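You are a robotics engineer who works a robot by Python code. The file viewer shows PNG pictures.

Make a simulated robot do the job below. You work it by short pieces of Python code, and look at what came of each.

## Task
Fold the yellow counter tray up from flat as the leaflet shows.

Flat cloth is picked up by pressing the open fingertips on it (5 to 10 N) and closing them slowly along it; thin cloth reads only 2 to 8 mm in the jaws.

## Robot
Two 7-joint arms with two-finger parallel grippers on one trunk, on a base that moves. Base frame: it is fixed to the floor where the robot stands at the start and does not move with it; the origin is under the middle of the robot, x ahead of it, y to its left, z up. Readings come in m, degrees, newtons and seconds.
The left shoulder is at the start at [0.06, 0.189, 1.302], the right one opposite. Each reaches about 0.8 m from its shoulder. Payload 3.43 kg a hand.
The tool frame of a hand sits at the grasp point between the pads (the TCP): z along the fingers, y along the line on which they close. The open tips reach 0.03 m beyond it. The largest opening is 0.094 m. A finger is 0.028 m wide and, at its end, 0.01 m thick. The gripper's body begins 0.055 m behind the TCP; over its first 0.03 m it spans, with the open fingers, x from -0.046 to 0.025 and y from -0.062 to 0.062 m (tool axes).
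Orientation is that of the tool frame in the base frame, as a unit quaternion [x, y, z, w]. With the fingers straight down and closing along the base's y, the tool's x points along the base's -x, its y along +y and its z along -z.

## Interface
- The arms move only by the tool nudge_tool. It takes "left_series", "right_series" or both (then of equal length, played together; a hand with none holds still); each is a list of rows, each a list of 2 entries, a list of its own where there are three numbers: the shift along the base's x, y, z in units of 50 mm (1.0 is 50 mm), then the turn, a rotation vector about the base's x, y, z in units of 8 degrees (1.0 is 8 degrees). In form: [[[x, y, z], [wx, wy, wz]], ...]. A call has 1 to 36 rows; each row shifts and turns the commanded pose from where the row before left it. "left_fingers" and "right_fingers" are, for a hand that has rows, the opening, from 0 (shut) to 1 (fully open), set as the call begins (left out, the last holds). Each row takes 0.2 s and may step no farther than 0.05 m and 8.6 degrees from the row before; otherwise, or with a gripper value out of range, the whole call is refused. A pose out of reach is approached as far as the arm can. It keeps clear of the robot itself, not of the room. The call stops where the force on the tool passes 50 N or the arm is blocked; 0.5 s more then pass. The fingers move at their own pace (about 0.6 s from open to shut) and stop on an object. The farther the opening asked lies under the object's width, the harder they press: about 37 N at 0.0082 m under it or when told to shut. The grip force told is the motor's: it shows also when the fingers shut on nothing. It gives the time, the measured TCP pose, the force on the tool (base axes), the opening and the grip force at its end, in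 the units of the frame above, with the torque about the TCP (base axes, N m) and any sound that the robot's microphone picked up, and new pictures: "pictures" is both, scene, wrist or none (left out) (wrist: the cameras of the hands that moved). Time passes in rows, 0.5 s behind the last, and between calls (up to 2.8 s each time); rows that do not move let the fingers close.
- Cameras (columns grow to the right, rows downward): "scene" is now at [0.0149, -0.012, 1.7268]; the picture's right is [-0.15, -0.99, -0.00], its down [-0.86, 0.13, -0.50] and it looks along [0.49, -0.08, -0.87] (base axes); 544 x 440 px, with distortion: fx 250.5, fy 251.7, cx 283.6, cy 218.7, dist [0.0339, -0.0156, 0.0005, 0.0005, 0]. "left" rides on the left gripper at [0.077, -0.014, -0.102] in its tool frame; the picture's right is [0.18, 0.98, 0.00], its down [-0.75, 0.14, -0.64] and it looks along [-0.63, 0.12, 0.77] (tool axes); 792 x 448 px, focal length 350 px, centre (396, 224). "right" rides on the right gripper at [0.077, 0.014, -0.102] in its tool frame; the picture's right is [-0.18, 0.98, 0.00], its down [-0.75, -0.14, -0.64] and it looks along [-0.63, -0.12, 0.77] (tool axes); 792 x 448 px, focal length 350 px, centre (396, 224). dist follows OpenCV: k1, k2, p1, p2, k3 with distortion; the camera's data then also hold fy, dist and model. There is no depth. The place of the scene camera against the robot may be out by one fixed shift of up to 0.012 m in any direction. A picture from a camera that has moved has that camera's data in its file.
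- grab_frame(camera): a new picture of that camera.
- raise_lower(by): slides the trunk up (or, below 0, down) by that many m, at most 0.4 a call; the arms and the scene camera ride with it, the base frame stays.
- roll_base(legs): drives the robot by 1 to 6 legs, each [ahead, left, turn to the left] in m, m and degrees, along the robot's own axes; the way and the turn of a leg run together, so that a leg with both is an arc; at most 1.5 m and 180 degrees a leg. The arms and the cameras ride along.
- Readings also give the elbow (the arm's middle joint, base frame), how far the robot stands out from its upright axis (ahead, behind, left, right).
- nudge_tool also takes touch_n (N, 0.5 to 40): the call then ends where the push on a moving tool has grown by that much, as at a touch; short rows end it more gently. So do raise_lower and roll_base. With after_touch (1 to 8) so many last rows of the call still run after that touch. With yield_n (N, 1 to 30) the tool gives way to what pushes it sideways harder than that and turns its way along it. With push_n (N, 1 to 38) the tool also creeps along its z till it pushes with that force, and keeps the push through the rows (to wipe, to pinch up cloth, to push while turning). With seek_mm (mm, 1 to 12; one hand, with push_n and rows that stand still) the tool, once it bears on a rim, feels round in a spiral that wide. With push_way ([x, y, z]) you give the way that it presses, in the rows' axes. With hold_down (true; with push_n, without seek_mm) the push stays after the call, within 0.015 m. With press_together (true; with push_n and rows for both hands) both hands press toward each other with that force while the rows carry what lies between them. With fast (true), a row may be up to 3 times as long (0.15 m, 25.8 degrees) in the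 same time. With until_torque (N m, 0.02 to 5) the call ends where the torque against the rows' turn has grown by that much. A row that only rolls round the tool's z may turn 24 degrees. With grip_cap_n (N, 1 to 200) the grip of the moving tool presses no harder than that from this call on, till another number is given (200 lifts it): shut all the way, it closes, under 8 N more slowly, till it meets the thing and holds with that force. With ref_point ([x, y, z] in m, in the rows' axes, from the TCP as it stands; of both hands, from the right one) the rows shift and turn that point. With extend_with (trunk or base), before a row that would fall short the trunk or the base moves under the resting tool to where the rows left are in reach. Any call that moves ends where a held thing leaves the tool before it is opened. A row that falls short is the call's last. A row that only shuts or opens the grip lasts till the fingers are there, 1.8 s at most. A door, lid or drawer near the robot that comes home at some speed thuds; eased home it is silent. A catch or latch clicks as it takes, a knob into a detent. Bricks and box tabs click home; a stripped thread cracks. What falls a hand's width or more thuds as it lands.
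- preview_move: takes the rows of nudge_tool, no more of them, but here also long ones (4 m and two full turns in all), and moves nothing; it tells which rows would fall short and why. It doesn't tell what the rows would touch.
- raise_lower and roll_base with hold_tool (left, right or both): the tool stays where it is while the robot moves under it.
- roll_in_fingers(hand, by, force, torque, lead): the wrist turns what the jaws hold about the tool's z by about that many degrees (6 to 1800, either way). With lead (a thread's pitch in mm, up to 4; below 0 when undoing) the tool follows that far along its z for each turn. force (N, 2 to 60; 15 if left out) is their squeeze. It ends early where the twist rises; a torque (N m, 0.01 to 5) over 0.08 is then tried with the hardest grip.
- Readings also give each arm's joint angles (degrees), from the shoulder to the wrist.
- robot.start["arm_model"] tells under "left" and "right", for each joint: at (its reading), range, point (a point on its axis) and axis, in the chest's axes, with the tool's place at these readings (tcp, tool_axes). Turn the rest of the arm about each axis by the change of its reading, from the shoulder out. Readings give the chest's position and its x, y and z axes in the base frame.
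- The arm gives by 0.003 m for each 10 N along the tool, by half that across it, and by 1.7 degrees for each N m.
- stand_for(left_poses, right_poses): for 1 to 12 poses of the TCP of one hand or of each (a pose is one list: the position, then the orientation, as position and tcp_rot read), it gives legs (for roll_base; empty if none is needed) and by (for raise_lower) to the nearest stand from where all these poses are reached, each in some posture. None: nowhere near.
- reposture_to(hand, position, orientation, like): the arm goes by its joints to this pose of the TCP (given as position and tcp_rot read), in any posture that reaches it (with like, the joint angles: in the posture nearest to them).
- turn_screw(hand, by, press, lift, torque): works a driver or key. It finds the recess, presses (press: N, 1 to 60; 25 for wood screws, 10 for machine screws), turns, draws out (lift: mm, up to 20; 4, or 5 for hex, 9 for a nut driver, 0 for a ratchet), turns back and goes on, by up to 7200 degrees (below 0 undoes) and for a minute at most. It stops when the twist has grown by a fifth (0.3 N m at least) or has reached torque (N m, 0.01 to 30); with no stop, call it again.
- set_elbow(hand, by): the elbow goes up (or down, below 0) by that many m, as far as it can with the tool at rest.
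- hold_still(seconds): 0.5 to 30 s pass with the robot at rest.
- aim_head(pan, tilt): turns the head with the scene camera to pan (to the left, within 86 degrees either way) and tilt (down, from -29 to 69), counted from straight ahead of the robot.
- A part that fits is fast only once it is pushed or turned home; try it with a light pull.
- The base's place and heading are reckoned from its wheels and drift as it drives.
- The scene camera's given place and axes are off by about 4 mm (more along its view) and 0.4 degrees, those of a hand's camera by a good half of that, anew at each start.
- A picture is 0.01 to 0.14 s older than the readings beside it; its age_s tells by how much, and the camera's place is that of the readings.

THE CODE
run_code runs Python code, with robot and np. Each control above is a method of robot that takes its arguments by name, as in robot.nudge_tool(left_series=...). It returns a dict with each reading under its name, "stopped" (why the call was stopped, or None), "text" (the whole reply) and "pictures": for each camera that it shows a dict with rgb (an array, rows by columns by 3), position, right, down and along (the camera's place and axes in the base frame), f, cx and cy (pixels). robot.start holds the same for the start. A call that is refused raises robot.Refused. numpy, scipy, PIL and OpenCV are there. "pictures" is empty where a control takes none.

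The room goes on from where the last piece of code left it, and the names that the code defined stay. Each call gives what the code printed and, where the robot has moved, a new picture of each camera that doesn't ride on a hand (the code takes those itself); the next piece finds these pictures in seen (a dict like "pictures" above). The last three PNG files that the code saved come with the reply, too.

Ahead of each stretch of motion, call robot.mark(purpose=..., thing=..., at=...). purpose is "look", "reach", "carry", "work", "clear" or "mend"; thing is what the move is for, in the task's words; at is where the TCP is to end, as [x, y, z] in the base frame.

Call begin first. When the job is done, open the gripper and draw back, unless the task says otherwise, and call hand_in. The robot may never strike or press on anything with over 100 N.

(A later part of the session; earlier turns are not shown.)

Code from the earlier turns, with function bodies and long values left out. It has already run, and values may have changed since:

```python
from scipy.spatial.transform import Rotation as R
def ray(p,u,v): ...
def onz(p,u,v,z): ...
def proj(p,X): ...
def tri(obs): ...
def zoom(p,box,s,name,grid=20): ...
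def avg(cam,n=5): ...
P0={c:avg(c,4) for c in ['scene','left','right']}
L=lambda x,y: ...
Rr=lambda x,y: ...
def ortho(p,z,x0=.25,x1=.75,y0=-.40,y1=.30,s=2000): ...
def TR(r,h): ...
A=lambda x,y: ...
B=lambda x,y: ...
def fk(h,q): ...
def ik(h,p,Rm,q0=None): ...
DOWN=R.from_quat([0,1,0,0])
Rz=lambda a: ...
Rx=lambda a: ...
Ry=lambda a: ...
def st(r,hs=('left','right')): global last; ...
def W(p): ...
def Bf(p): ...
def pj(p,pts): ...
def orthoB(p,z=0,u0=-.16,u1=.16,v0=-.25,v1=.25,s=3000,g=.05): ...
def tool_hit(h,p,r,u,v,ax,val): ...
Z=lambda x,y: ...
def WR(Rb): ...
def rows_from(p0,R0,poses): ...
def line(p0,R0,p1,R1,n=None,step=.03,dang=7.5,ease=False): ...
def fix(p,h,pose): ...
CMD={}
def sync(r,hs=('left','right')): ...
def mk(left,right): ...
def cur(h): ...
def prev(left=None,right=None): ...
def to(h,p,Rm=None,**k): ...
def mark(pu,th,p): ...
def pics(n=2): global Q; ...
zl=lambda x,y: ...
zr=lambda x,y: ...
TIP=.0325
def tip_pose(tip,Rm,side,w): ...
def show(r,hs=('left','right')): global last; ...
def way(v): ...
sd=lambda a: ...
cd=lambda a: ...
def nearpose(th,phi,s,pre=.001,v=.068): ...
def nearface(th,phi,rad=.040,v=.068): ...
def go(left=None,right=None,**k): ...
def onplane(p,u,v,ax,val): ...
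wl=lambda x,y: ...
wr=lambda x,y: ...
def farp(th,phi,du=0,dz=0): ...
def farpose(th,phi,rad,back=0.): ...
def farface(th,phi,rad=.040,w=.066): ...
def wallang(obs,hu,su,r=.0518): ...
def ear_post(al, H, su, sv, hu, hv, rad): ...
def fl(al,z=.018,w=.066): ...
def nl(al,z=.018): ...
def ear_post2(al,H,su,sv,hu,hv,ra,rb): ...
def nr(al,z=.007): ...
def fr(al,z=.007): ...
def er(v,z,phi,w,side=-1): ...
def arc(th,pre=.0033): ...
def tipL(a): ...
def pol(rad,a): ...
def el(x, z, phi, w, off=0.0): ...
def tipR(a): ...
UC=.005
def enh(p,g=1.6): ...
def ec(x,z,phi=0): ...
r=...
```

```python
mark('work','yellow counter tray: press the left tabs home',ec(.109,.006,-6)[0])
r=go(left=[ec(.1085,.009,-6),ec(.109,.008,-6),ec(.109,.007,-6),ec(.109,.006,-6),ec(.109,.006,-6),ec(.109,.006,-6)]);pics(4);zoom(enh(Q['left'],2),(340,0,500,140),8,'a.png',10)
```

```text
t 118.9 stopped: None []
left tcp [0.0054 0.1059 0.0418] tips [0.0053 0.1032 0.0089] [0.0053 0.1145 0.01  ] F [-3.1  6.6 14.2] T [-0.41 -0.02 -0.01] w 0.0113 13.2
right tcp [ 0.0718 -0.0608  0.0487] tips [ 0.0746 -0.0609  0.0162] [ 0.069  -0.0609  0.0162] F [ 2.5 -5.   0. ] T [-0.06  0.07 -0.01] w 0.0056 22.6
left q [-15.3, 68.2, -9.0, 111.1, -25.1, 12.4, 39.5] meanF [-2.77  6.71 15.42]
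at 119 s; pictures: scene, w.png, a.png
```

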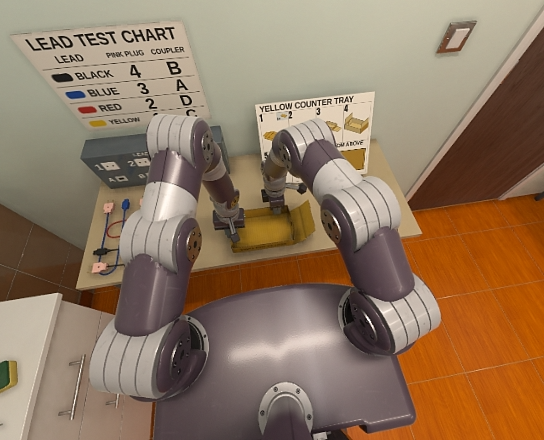

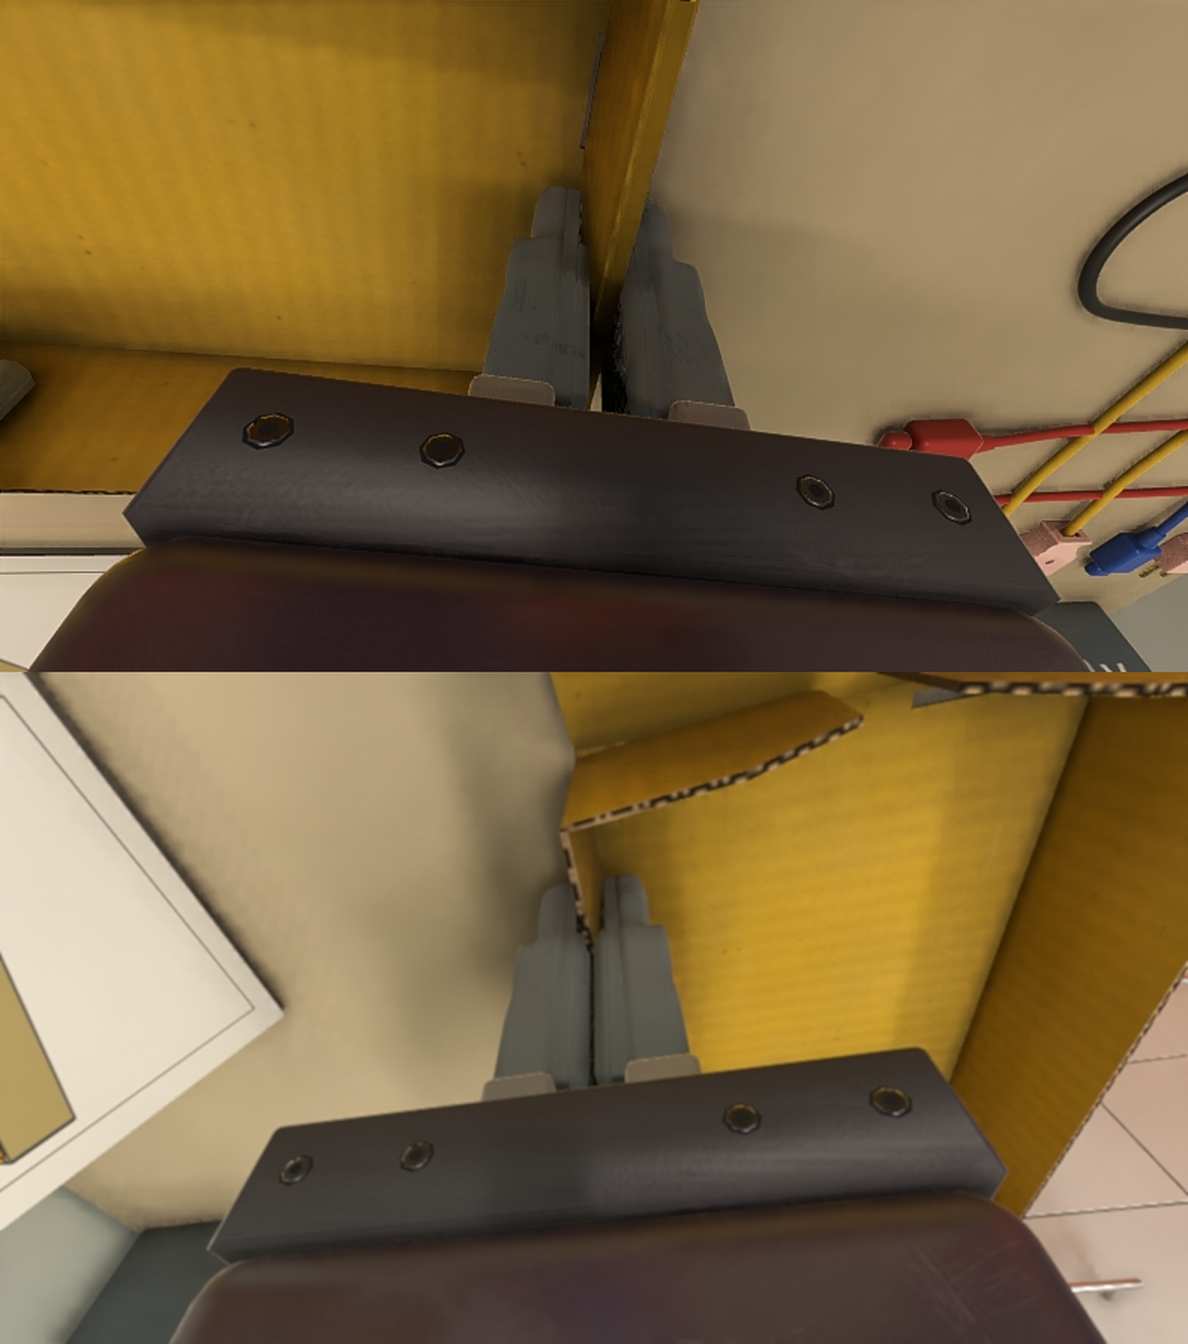

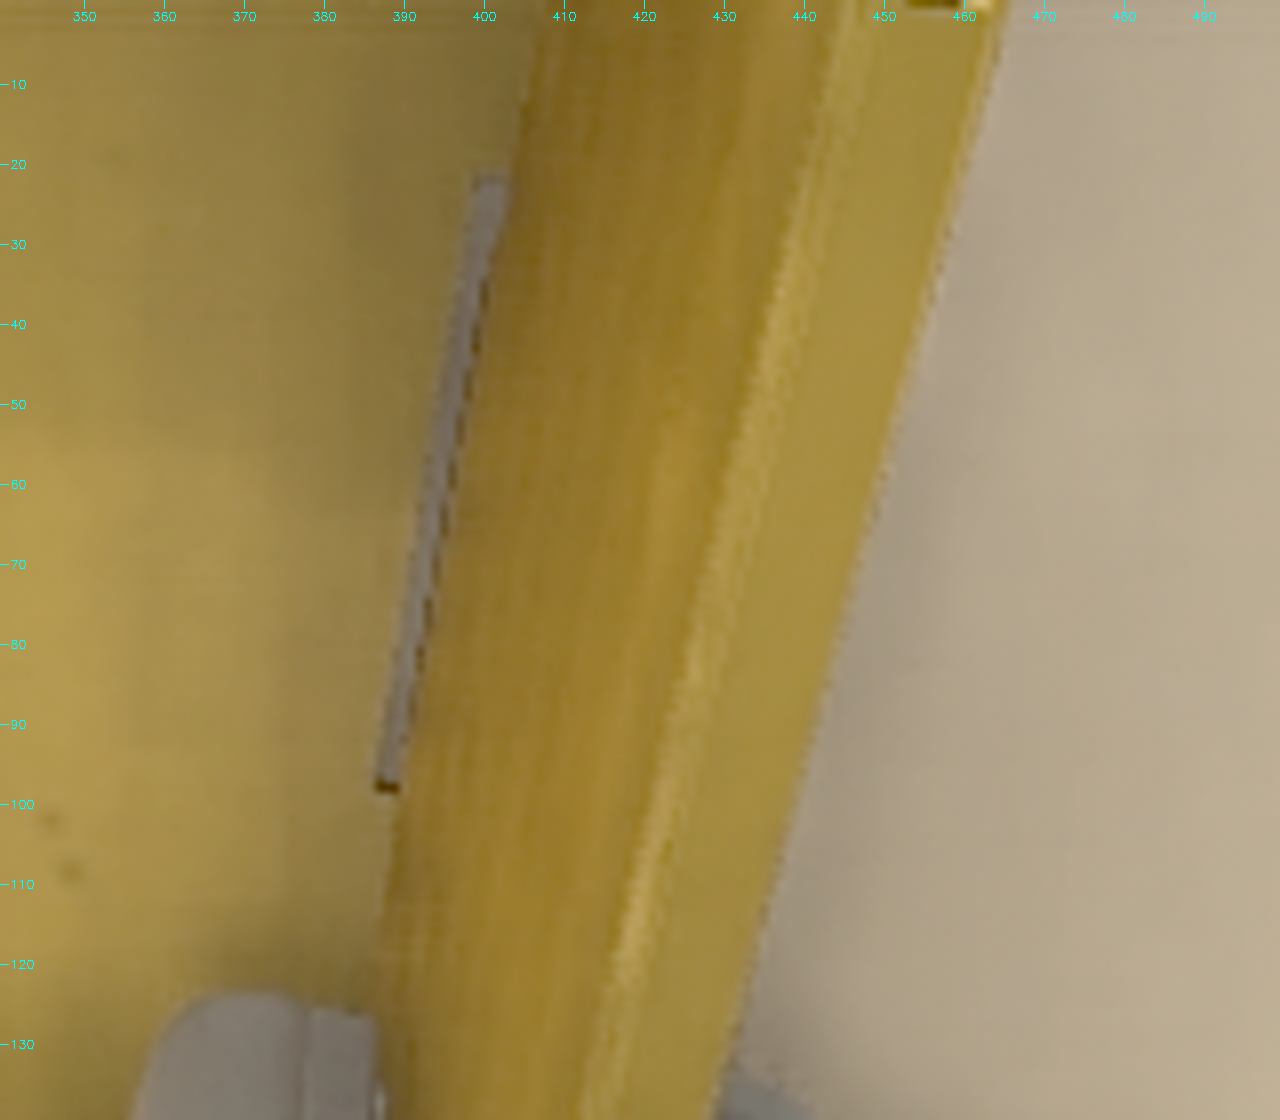

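```python
r=go(left=[ec(*a) for a in [(.1112,.0055,-8),(.112,.005,-10),(.1128,.0045,-12),(.1135,.004,-14),(.1142,.0038,-16),(.1142,.0038,-16),(.1142,.0038,-16)]],grip_cap_n=18);pics(4);zoom(enh(Q['left'],2),(340,0,500,140),8,'a.png',10)
```

```text
resync left 0.007
t 120.4 stopped: None []
left tcp [0.0047 0.1031 0.0417] tips [0.0049 0.1029 0.008 ] [0.0049 0.12   0.0126] F [-5.1  4.8 18.2] T [-0.83 -0.05 -0.06] w 0.0177 20.7
right tcp [ 0.0717 -0.0608  0.0487] tips [ 0.0745 -0.0608  0.0162] [ 0.0689 -0.0608  0.0162] F [ 2.  -2.3  1. ] T [0.08 0.05 0.06] w 0.0056 22.7
left q [-20.3, 69.5, -8.1, 107.6, -42.8, 21.2, 61.2] meanF [-5.07  4.98 20.23]
at 120 s; pictures: scene, w.png, a.png
```

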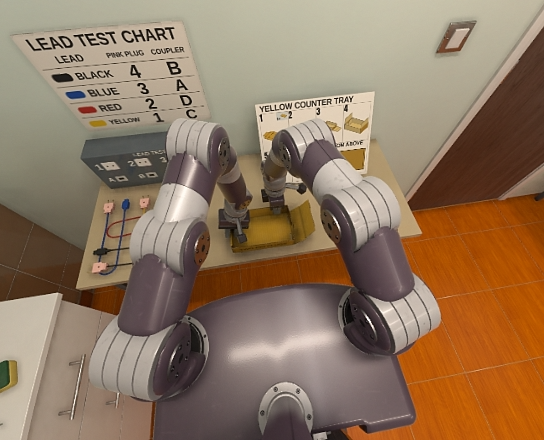

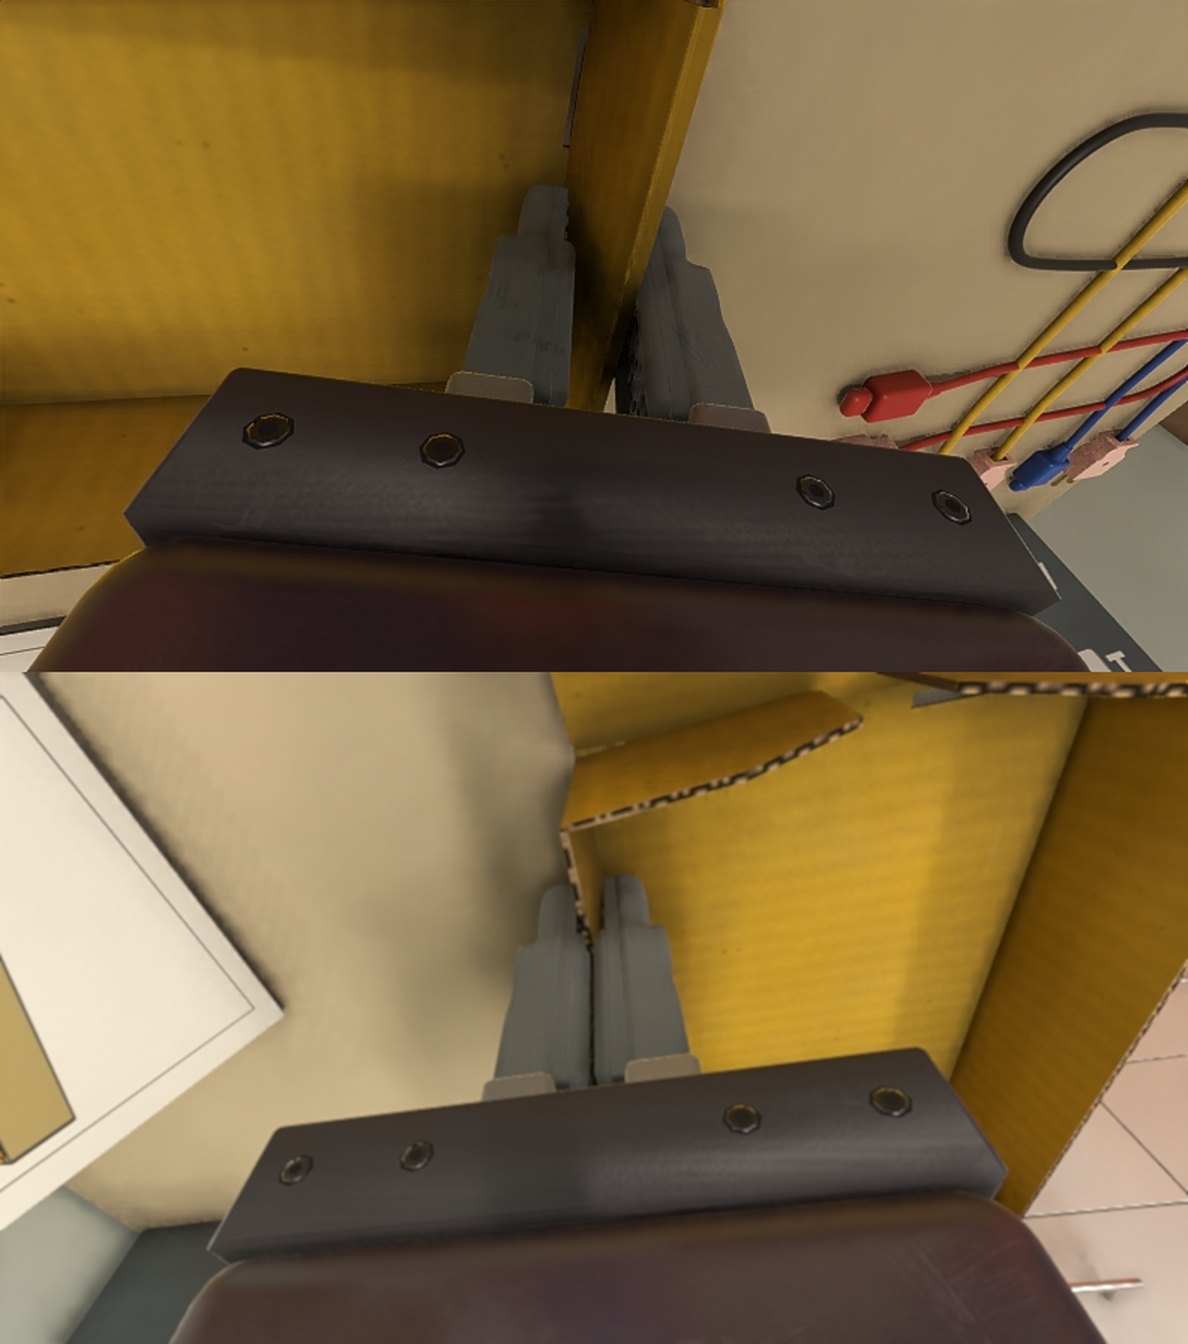

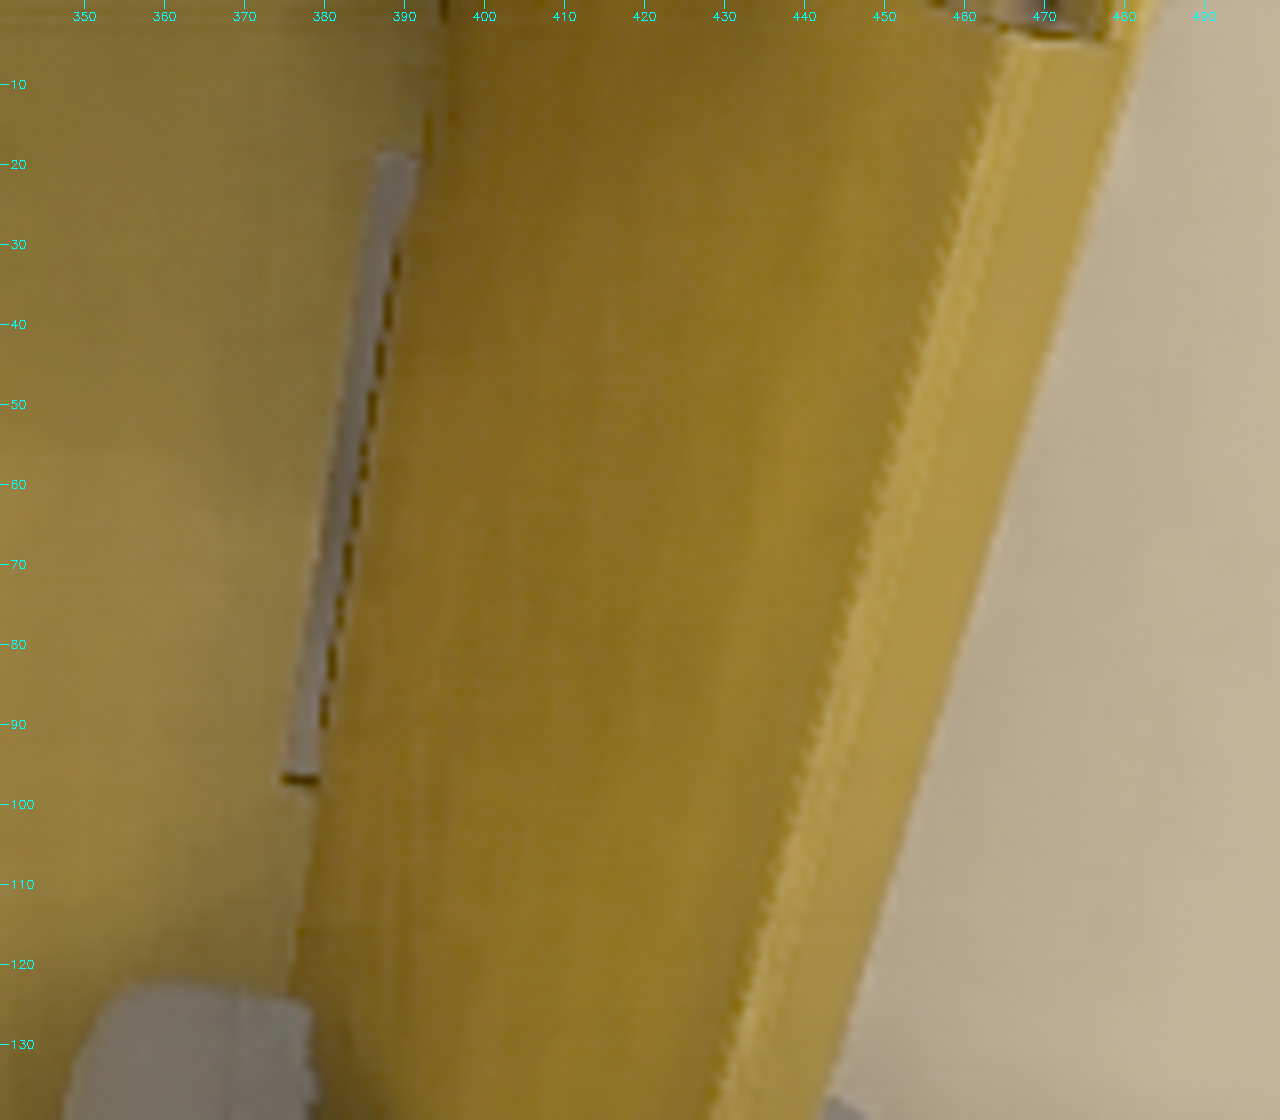

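```python
p,Rm=ec(.1142,.0038,-16);CMD['left']=(W(p),WR(Rm))
z8=lambda x,y,P=None:(P or Q['left'],340+(x+.5)/8-.5,(y+.5)/8-.5)
print('slot',onplane(*z8(378,150),2,0),onplane(*z8(281,783),2,0))
for h in [-.0015,0,.002,.004]: print(h,'tab',onplane(*z8(398,245),2,h),onplane(*z8(323,735),2,h),'edge',onplane(*z8(426,140),2,h+.0017),onplane(*z8(300,920),2,h+.0017))
Pp=fix(Q['left'],'left',(W([0.0054,0.1059,0.0418]),WR(Rx(5.2)*DOWN)))
print('corner',[ (Bf(tri([z8(*a),z8(*b,Pp)])[0])) for a,b in [((1112,40),(958,6)),((378,150),(476,178)),((281,783),(374,791))]])
for nm,q in [('inner top',(1010,32)),('apex',(1040,37)),('strip low',(1112,42)),('outer',(1145,45))]:
    print(nm,onplane(*z8(*q),0,.0047-.0635))
print('far top',onplane(*wl(60,572),2,.0515),'far crease',onplane(*wl(100,402),2,0))
```

```text
slot [-0.0431  0.1016  0.    ] [-0.0154  0.1014  0.    ]
-0.0015 tab [-0.0393  0.1035 -0.0015] [-0.0174  0.1036 -0.0015] edge [-0.0438  0.1035  0.0002] [-0.0086  0.1034  0.0002]
0 tab [-0.0396  0.1031  0.    ] [-0.018   0.1032  0.    ] edge [-0.044   0.1031  0.0017] [-0.0093  0.103   0.0017]
0.002 tab [-0.04    0.1025  0.002 ] [-0.0187  0.1026  0.002 ] edge [-0.0444  0.1025  0.0037] [-0.0102  0.1024  0.0037]
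0.004 tab [-0.0404  0.1019  0.004 ] [-0.0195  0.102   0.004 ] edge [-0.0447  0.1019  0.0057] [-0.011   0.1018  0.0057]
corner [array([-0.0575,  0.1067,  0.0522]), array([-0.0423,  0.102 , -0.0017]), array([-0.0138,  0.1024, -0.0035])]
inner top [-0.0588  0.0989  0.0622]
apex [-0.0588  0.0998  0.0621]
strip low [-0.0588  0.1023  0.0607]
outer [-0.0588  0.1035  0.0602]
far top [ 0.0728 -0.0156  0.0515] far crease [ 0.0712 -0.0249  0.    ]
at 120 s; pictures: none, as the robot has not moved
```

```python
out=[]
for P,qs in [(Pp,[(752,400),(790,400),(916,400)]),(Q['left'],[(922,400),(955,400),(1035,400)])]:
    o=Bf(P['position']);xs=[onplane(*z8(*q,P),2,.053)[1] for q in qs];s=[(x-o[1])/(o[2]-.053) for x in xs];out.append((np.array(xs),np.array(s)));print(np.array(xs),np.array(s))
dz=(out[1][0]-out[0][0])/(out[1][1]-out[0][1]);print('z',.053+dz,'x',out[0][0]-dz*out[0][1])
Pt=fix(P0['left'],'left',(np.zeros(3),R.identity()))
def th(u,v,ax,val):
    o,d=ray(Pt,u,v);return o+d*(val-o[ax])/d[ax]
for q in [(950,108),(830,90),(780,112),(660,275),(535,282),(380,465),(835,305),(880,340)]: print(q,th(*A(*q),0,.0138))
print(th(*A(865,640),1,-.047),th(*A(898,680),0,-.0115))
print(robot.grab_frame(camera='left')['text'])
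```

```text
[0.1036 0.1046 0.1082] [0.2359 0.2486 0.291 ]
[0.1037 0.1047 0.1072] [0.489  0.5018 0.5331]
z [0.0537 0.0534 0.0488] x [0.1034 0.1045 0.1094]
(950, 108) [ 0.0138 -0.0471  0.0296]
(830, 90) [ 0.0138 -0.0542  0.0292]
(780, 112) [ 0.0138 -0.0558  0.0249]
(660, 275) [ 0.0138 -0.0552  0.0036]
(535, 282) [ 0.0138 -0.0603  0.0008]
(380, 465) [ 0.0138 -0.0599 -0.0168]
(835, 305) [ 0.0138 -0.0464  0.0035]
(880, 340) [ 0.0138 -0.0433  0.0007]
[-0.0104 -0.047   0.0066] [-0.0115 -0.0446  0.0047]
taken
at 120 s; pictures: none, as the robot has not moved
```

```python
mark('work','yellow counter tray: grip the left end wall higher to press its top down',ec(.107,.030,-2)[0])
r=go(left=[ec(.1112,.0085,-11),ec(.1088,.0095,-6)],grip_cap_n=9)
r=go(left=[ec(.105,.013,-4),ec(.101,.019,-2),ec(.0995,.025,-1),ec(.101,.030,-1),ec(.104,.031,-1)],lw=.03);pics(2)
```

```text
t 122.0 stopped: None []
left tcp [0.0045 0.1055 0.0422] tips [0.0045 0.1029 0.0093] [0.0045 0.1147 0.0105] F [-1.4  5.   0. ] T [-0.16 -0.06  0.01] w 0.0119 6.2
right tcp [ 0.0719 -0.061   0.0487] tips [ 0.0747 -0.0611  0.0162] [ 0.0691 -0.061   0.0162] F [ 1.8 -5.3  1.6] T [0.04 0.04 0.02] w 0.0056 22.6
left q [-15.6, 67.7, -7.9, 110.7, -27.9, 12.4, 42.7] meanF None
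t 123.9 stopped: None []
left tcp [0.0046 0.1025 0.0627] tips [0.0045 0.0883 0.0299] [0.0046 0.1182 0.0306] F [-0.1 -0.8  1.2] T [-0.05 -0.02  0.03] w 0.0299 0.2
right tcp [ 0.0704 -0.0597  0.049 ] tips [ 0.0732 -0.0598  0.0165] [ 0.0676 -0.0597  0.0165] F [0.1 0.7 1.5] T [0.2  0.06 0.02] w 0.0056 22.6
left q [-13.4, 64.2, -8.8, 113.9, -6.7, 11.2, 19.6] meanF None
at 124 s; pictures: scene, w.png
```

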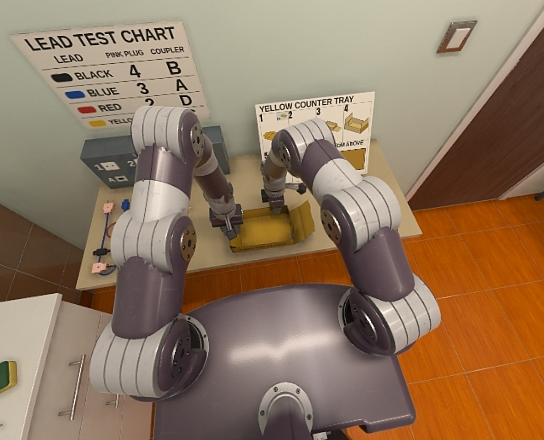

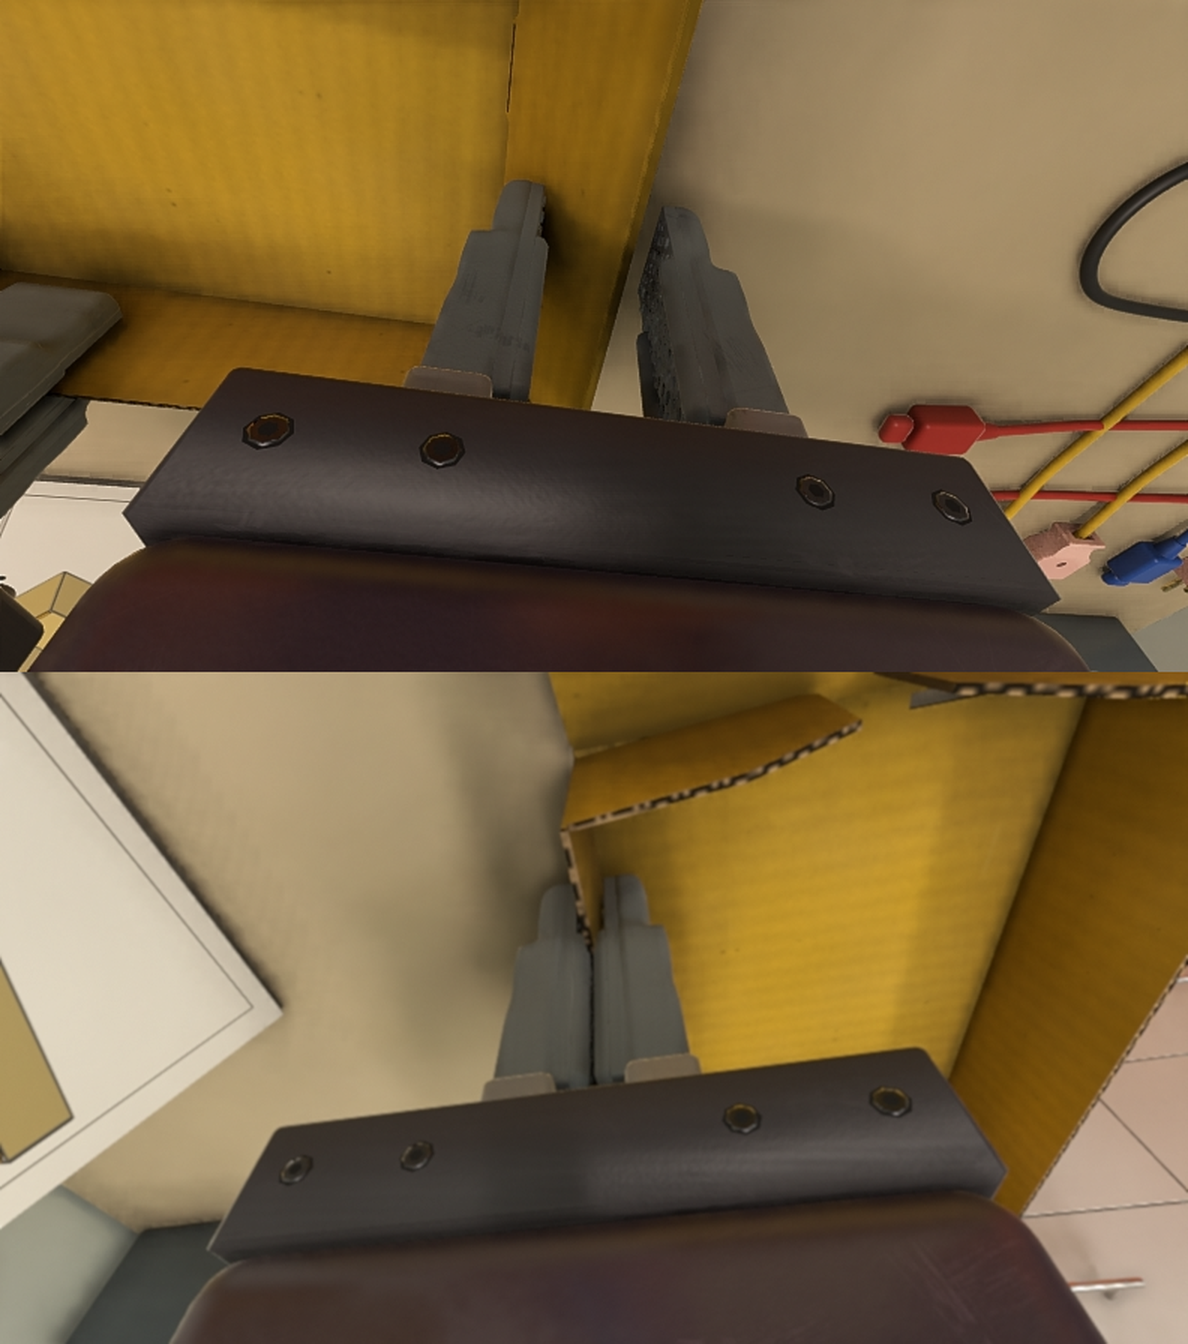

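```python
print('top',onplane(*wl(702,2),2,.05),onplane(*wl(591,408),2,.05))
r=go(left=[ec(.1055,.031,-1),ec(.1068,.0305,-1)]+[ec(.1068,.0305,-1)]*3,lw=0,grip_cap_n=10);pics(4);zoom(enh(Q['left'],2),(330,0,490,280),4,'a.png',20)
```

```text
top [-0.0558  0.1112  0.05  ] [0.0527 0.1106 0.05  ]
t 125.7 stopped: None []
left tcp [0.003  0.1053 0.062 ] tips [0.0029 0.1026 0.0295] [0.003  0.1092 0.0296] F [-0.5 -1.9 -0.3] T [-0.09  0.01 -0.02] w 0.0066 7.4
right tcp [ 0.0704 -0.0596  0.0491] tips [ 0.0732 -0.0597  0.0166] [ 0.0676 -0.0597  0.0166] F [0.1 0.8 1. ] T [ 0.03 -0.01 -0.04] w 0.0056 22.1
left q [-12.9, 64.0, -8.5, 114.3, -5.9, 10.3, 18.2] meanF [ 0.14 -1.4  -0.24]
at 126 s; pictures: scene, w.png, a.png
```

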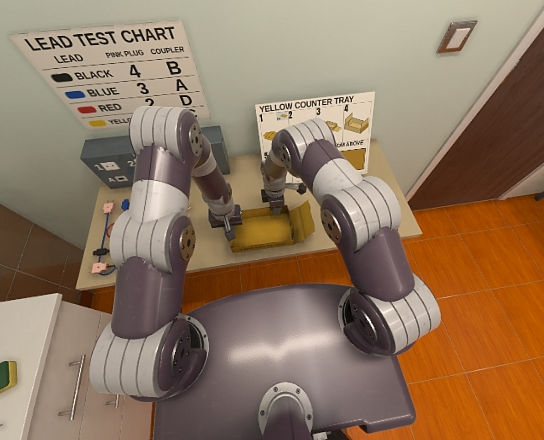

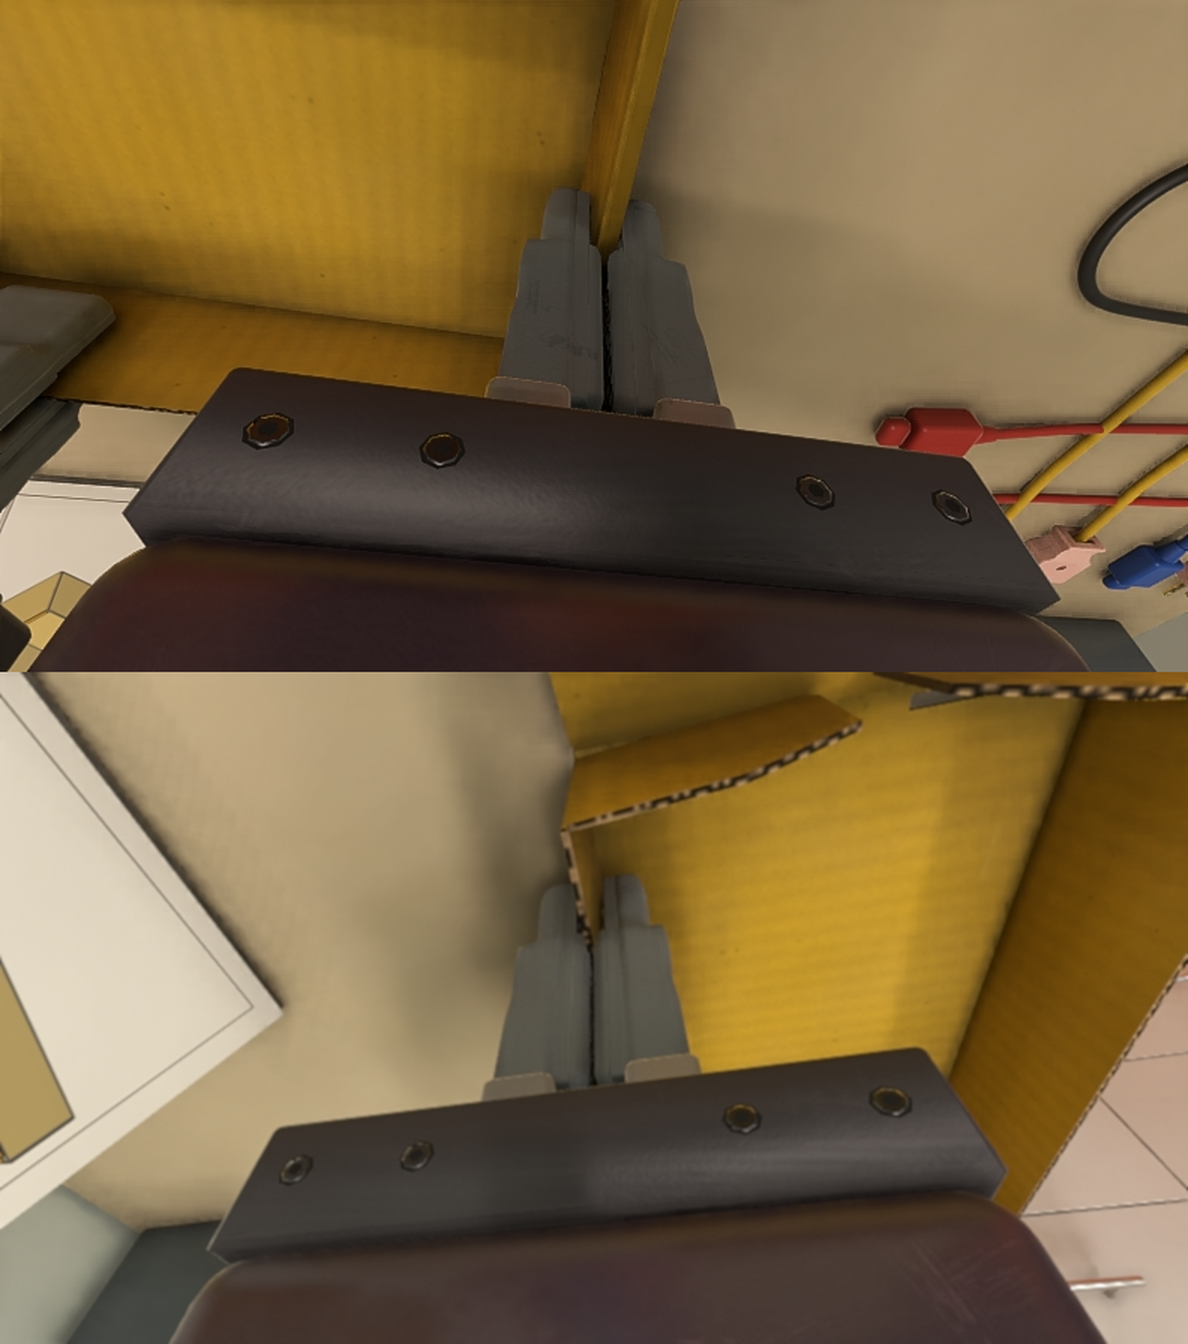

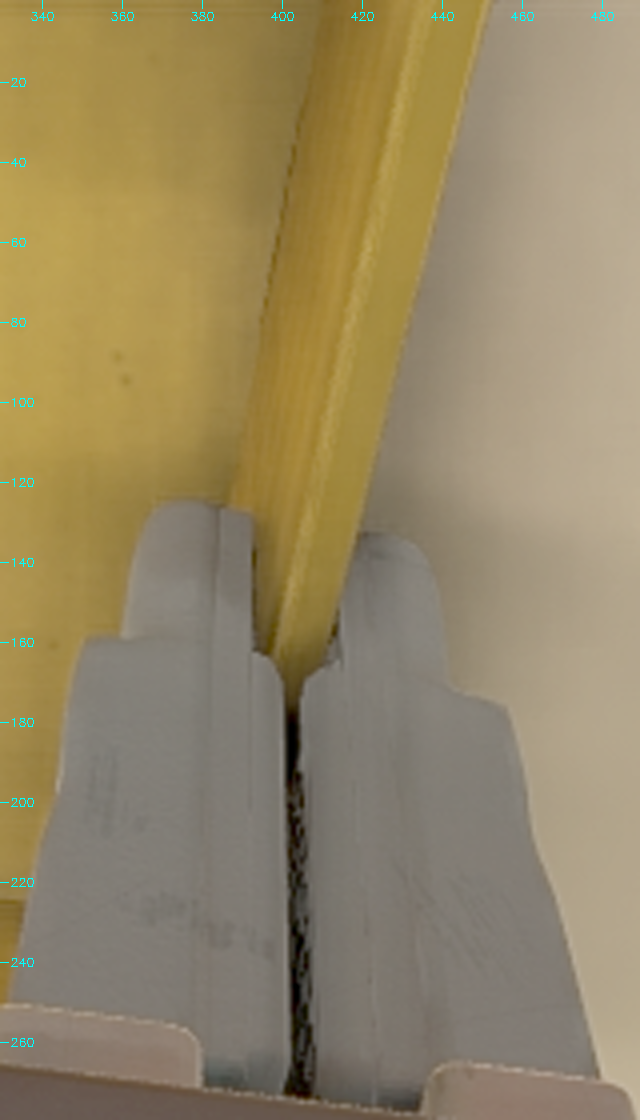

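```python
z4=lambda x,y:(Q['left'],330+(x+.5)/4-.5,(y+.5)/4-.5)
print('tab',onplane(*z4(278,220),2,.002),'apex',onplane(*z4(364,220),2,.0537),'outer',onplane(*z4(437,220),2,.05))
r=go(left=[ec(.1068,.0305,-2)]*2,lw=0,grip_cap_n=22);pics(4);zoom(enh(Q['left'],2),(330,0,490,280),4,'a.png',20)
```

```text
tab [-0.0295  0.1016  0.002 ] apex [-0.0433  0.104   0.0537] outer [-0.0434  0.1096  0.05  ]
t 127.0 stopped: None []
left tcp [0.0033 0.1051 0.0622] tips [0.0032 0.1035 0.0296] [0.0033 0.1085 0.0298] F [-1.7  0.5  0.7] T [-0.3   0.07 -0.08] w 0.005 23.1
right tcp [ 0.0707 -0.06    0.0491] tips [ 0.0735 -0.0601  0.0166] [ 0.0679 -0.0601  0.0166] F [ 1.8 -1.8  2. ] T [ 0.02  0.08 -0.06] w 0.0056 22.5
left q [-13.2, 64.1, -8.5, 114.0, -8.4, 10.8, 20.7] meanF None
at 127 s; pictures: scene, w.png, a.png
```

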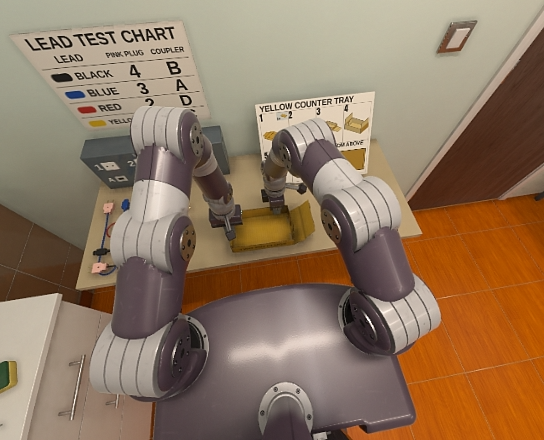

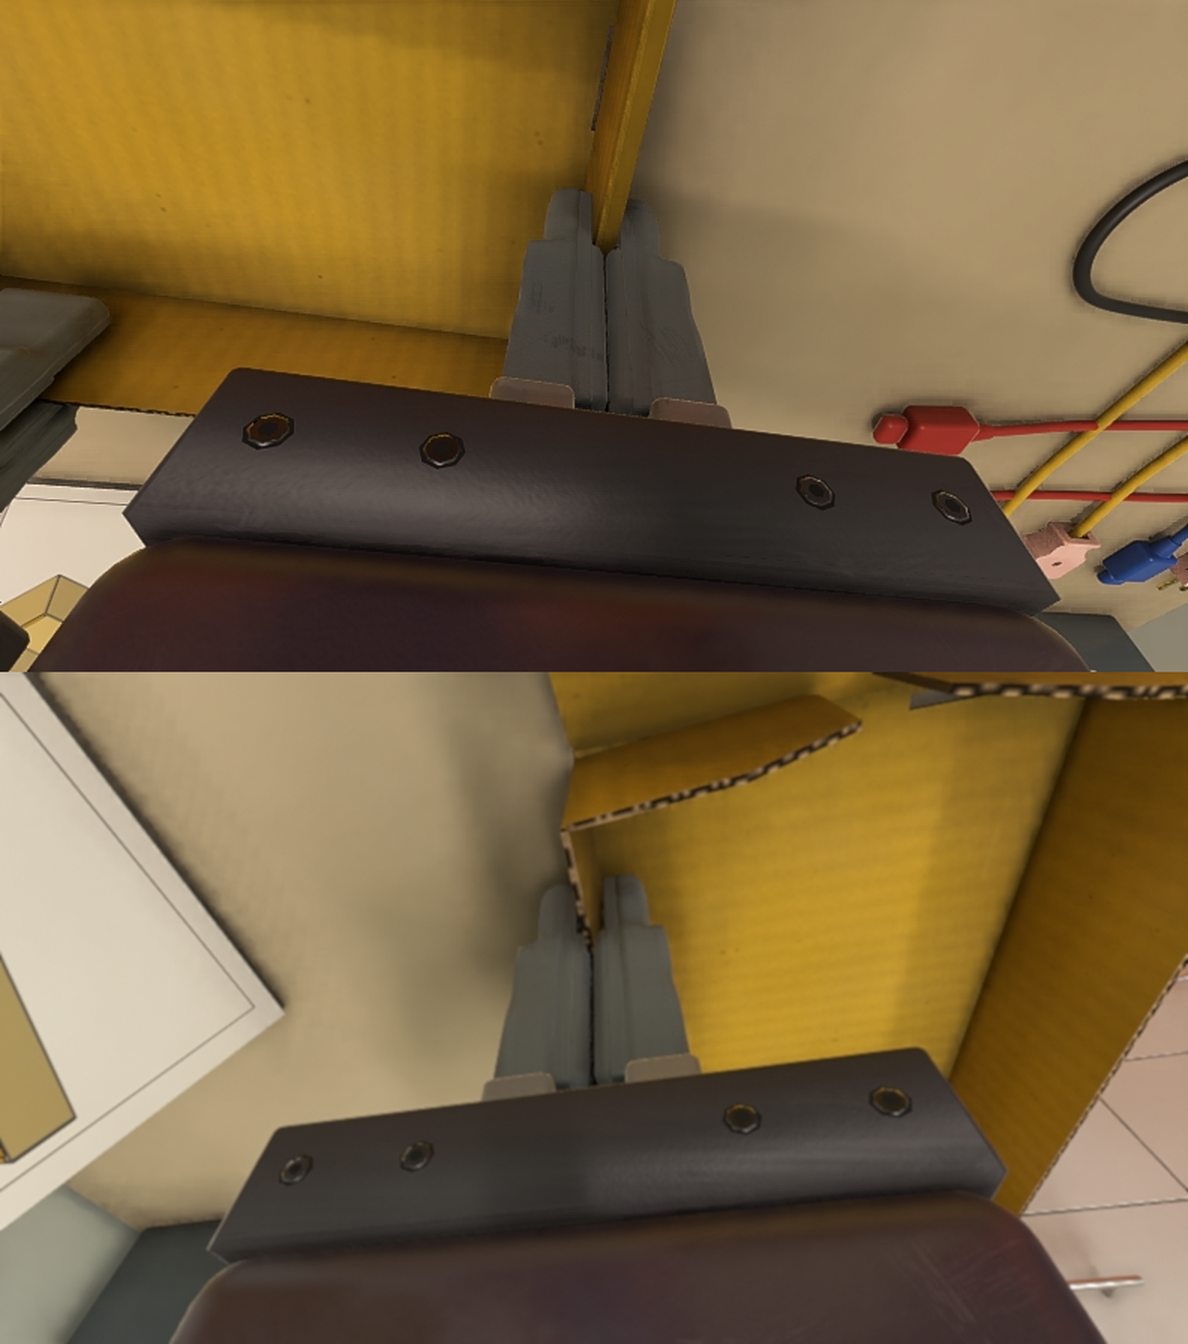

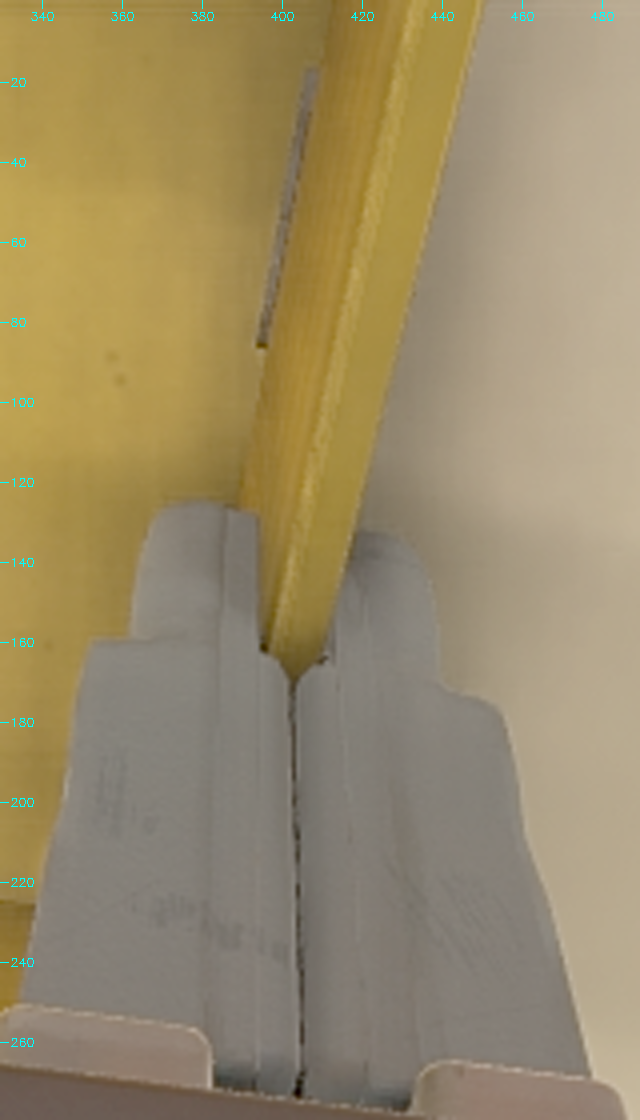

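```python
mark('work','yellow counter tray: press the top of the left end wall down',ec(.1075,.024,-2)[0])
r=go(left=[ec(.1068+i*.00025,.0305-i*.0013,-2) for i in range(1,8)]+[ec(.10855,.0214,-2)]*4,lw=0,grip_cap_n=9);pics(4);zoom(enh(Q['left'],2),(330,0,490,280),4,'a.png',20)
```

```text
resync left 0.0066
t 129.3 stopped: None []
left tcp [0.005 0.105 0.06 ] tips [0.0051 0.1032 0.0274] [0.0052 0.109  0.0276] F [-2.3 -1.2 15.2] T [-0.21 -0.02 -0.07] w 0.0058 10.2
right tcp [ 0.071  -0.0598  0.0509] tips [ 0.0738 -0.0599  0.0184] [ 0.0682 -0.0599  0.0184] F [0.3 1.4 0.7] T [ 0.08  0.04 -0.01] w 0.0056 22.9
left q [-13.3, 64.7, -8.3, 113.4, -10.3, 10.6, 22.8] meanF [-2.29 -1.66 15.88]
at 129 s; pictures: scene, w.png, a.png
```

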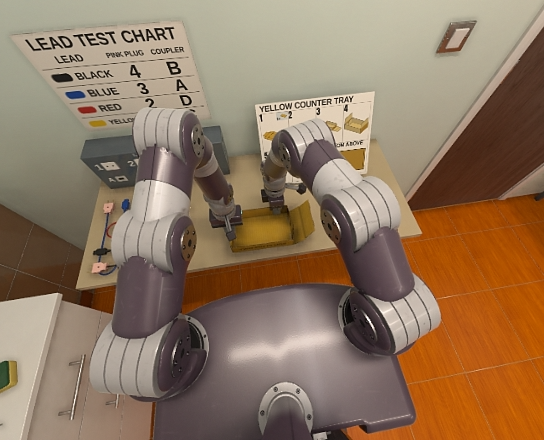

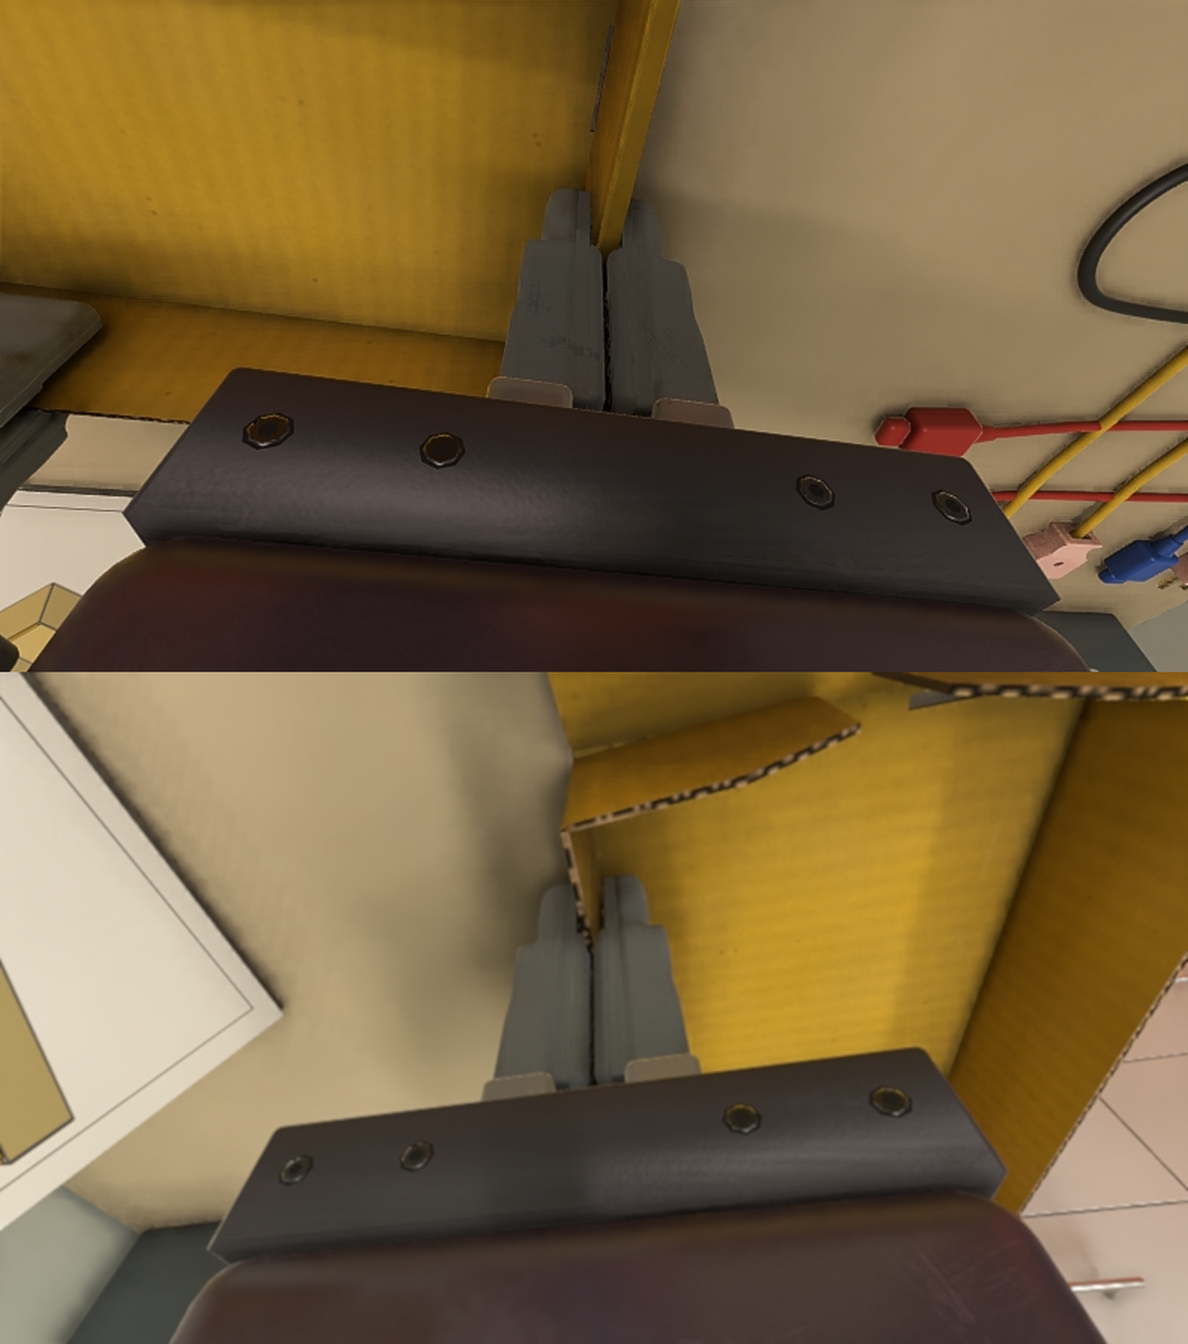

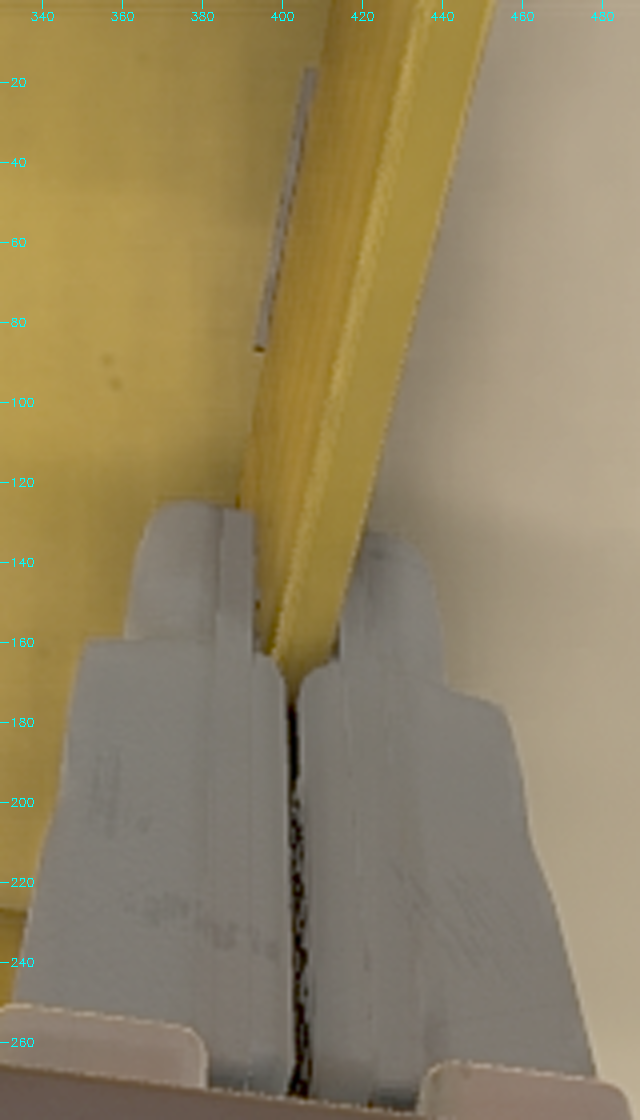

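```python
p,Rm=ec(.10855,.0214,-2);CMD['left']=(W(p),WR(Rm))
r=go(left=[ec(.10855+i*.0002,.0214-i*.0013,-2) for i in range(1,5)]+[ec(.10935,.0162,-2)]*4);pics(4);zoom(enh(Q['left'],2),(330,0,490,280),4,'a.png',20)
p,Rm=ec(.10935,.0162,-2);CMD['left']=(W(p),WR(Rm))
```

```text
resync left 0.0097
t 131.0 stopped: None []
left tcp [0.0039 0.1053 0.0579] tips [0.0041 0.1031 0.0253] [0.0042 0.1098 0.0255] F [-3.  -3.2 26.3] T [-0.14  0.15 -0.05] w 0.0067 9.1
right tcp [ 0.0708 -0.0598  0.051 ] tips [ 0.0736 -0.06    0.0185] [ 0.068  -0.0599  0.0185] F [-0.7  3.  -1.5] T [-0.02  0.01 -0.04] w 0.0056 22.5
left q [-13.4, 65.0, -8.2, 113.0, -11.9, 10.5, 24.3] meanF [-3.03 -4.23 25.97]
at 131 s; pictures: scene, w.png, a.png
```

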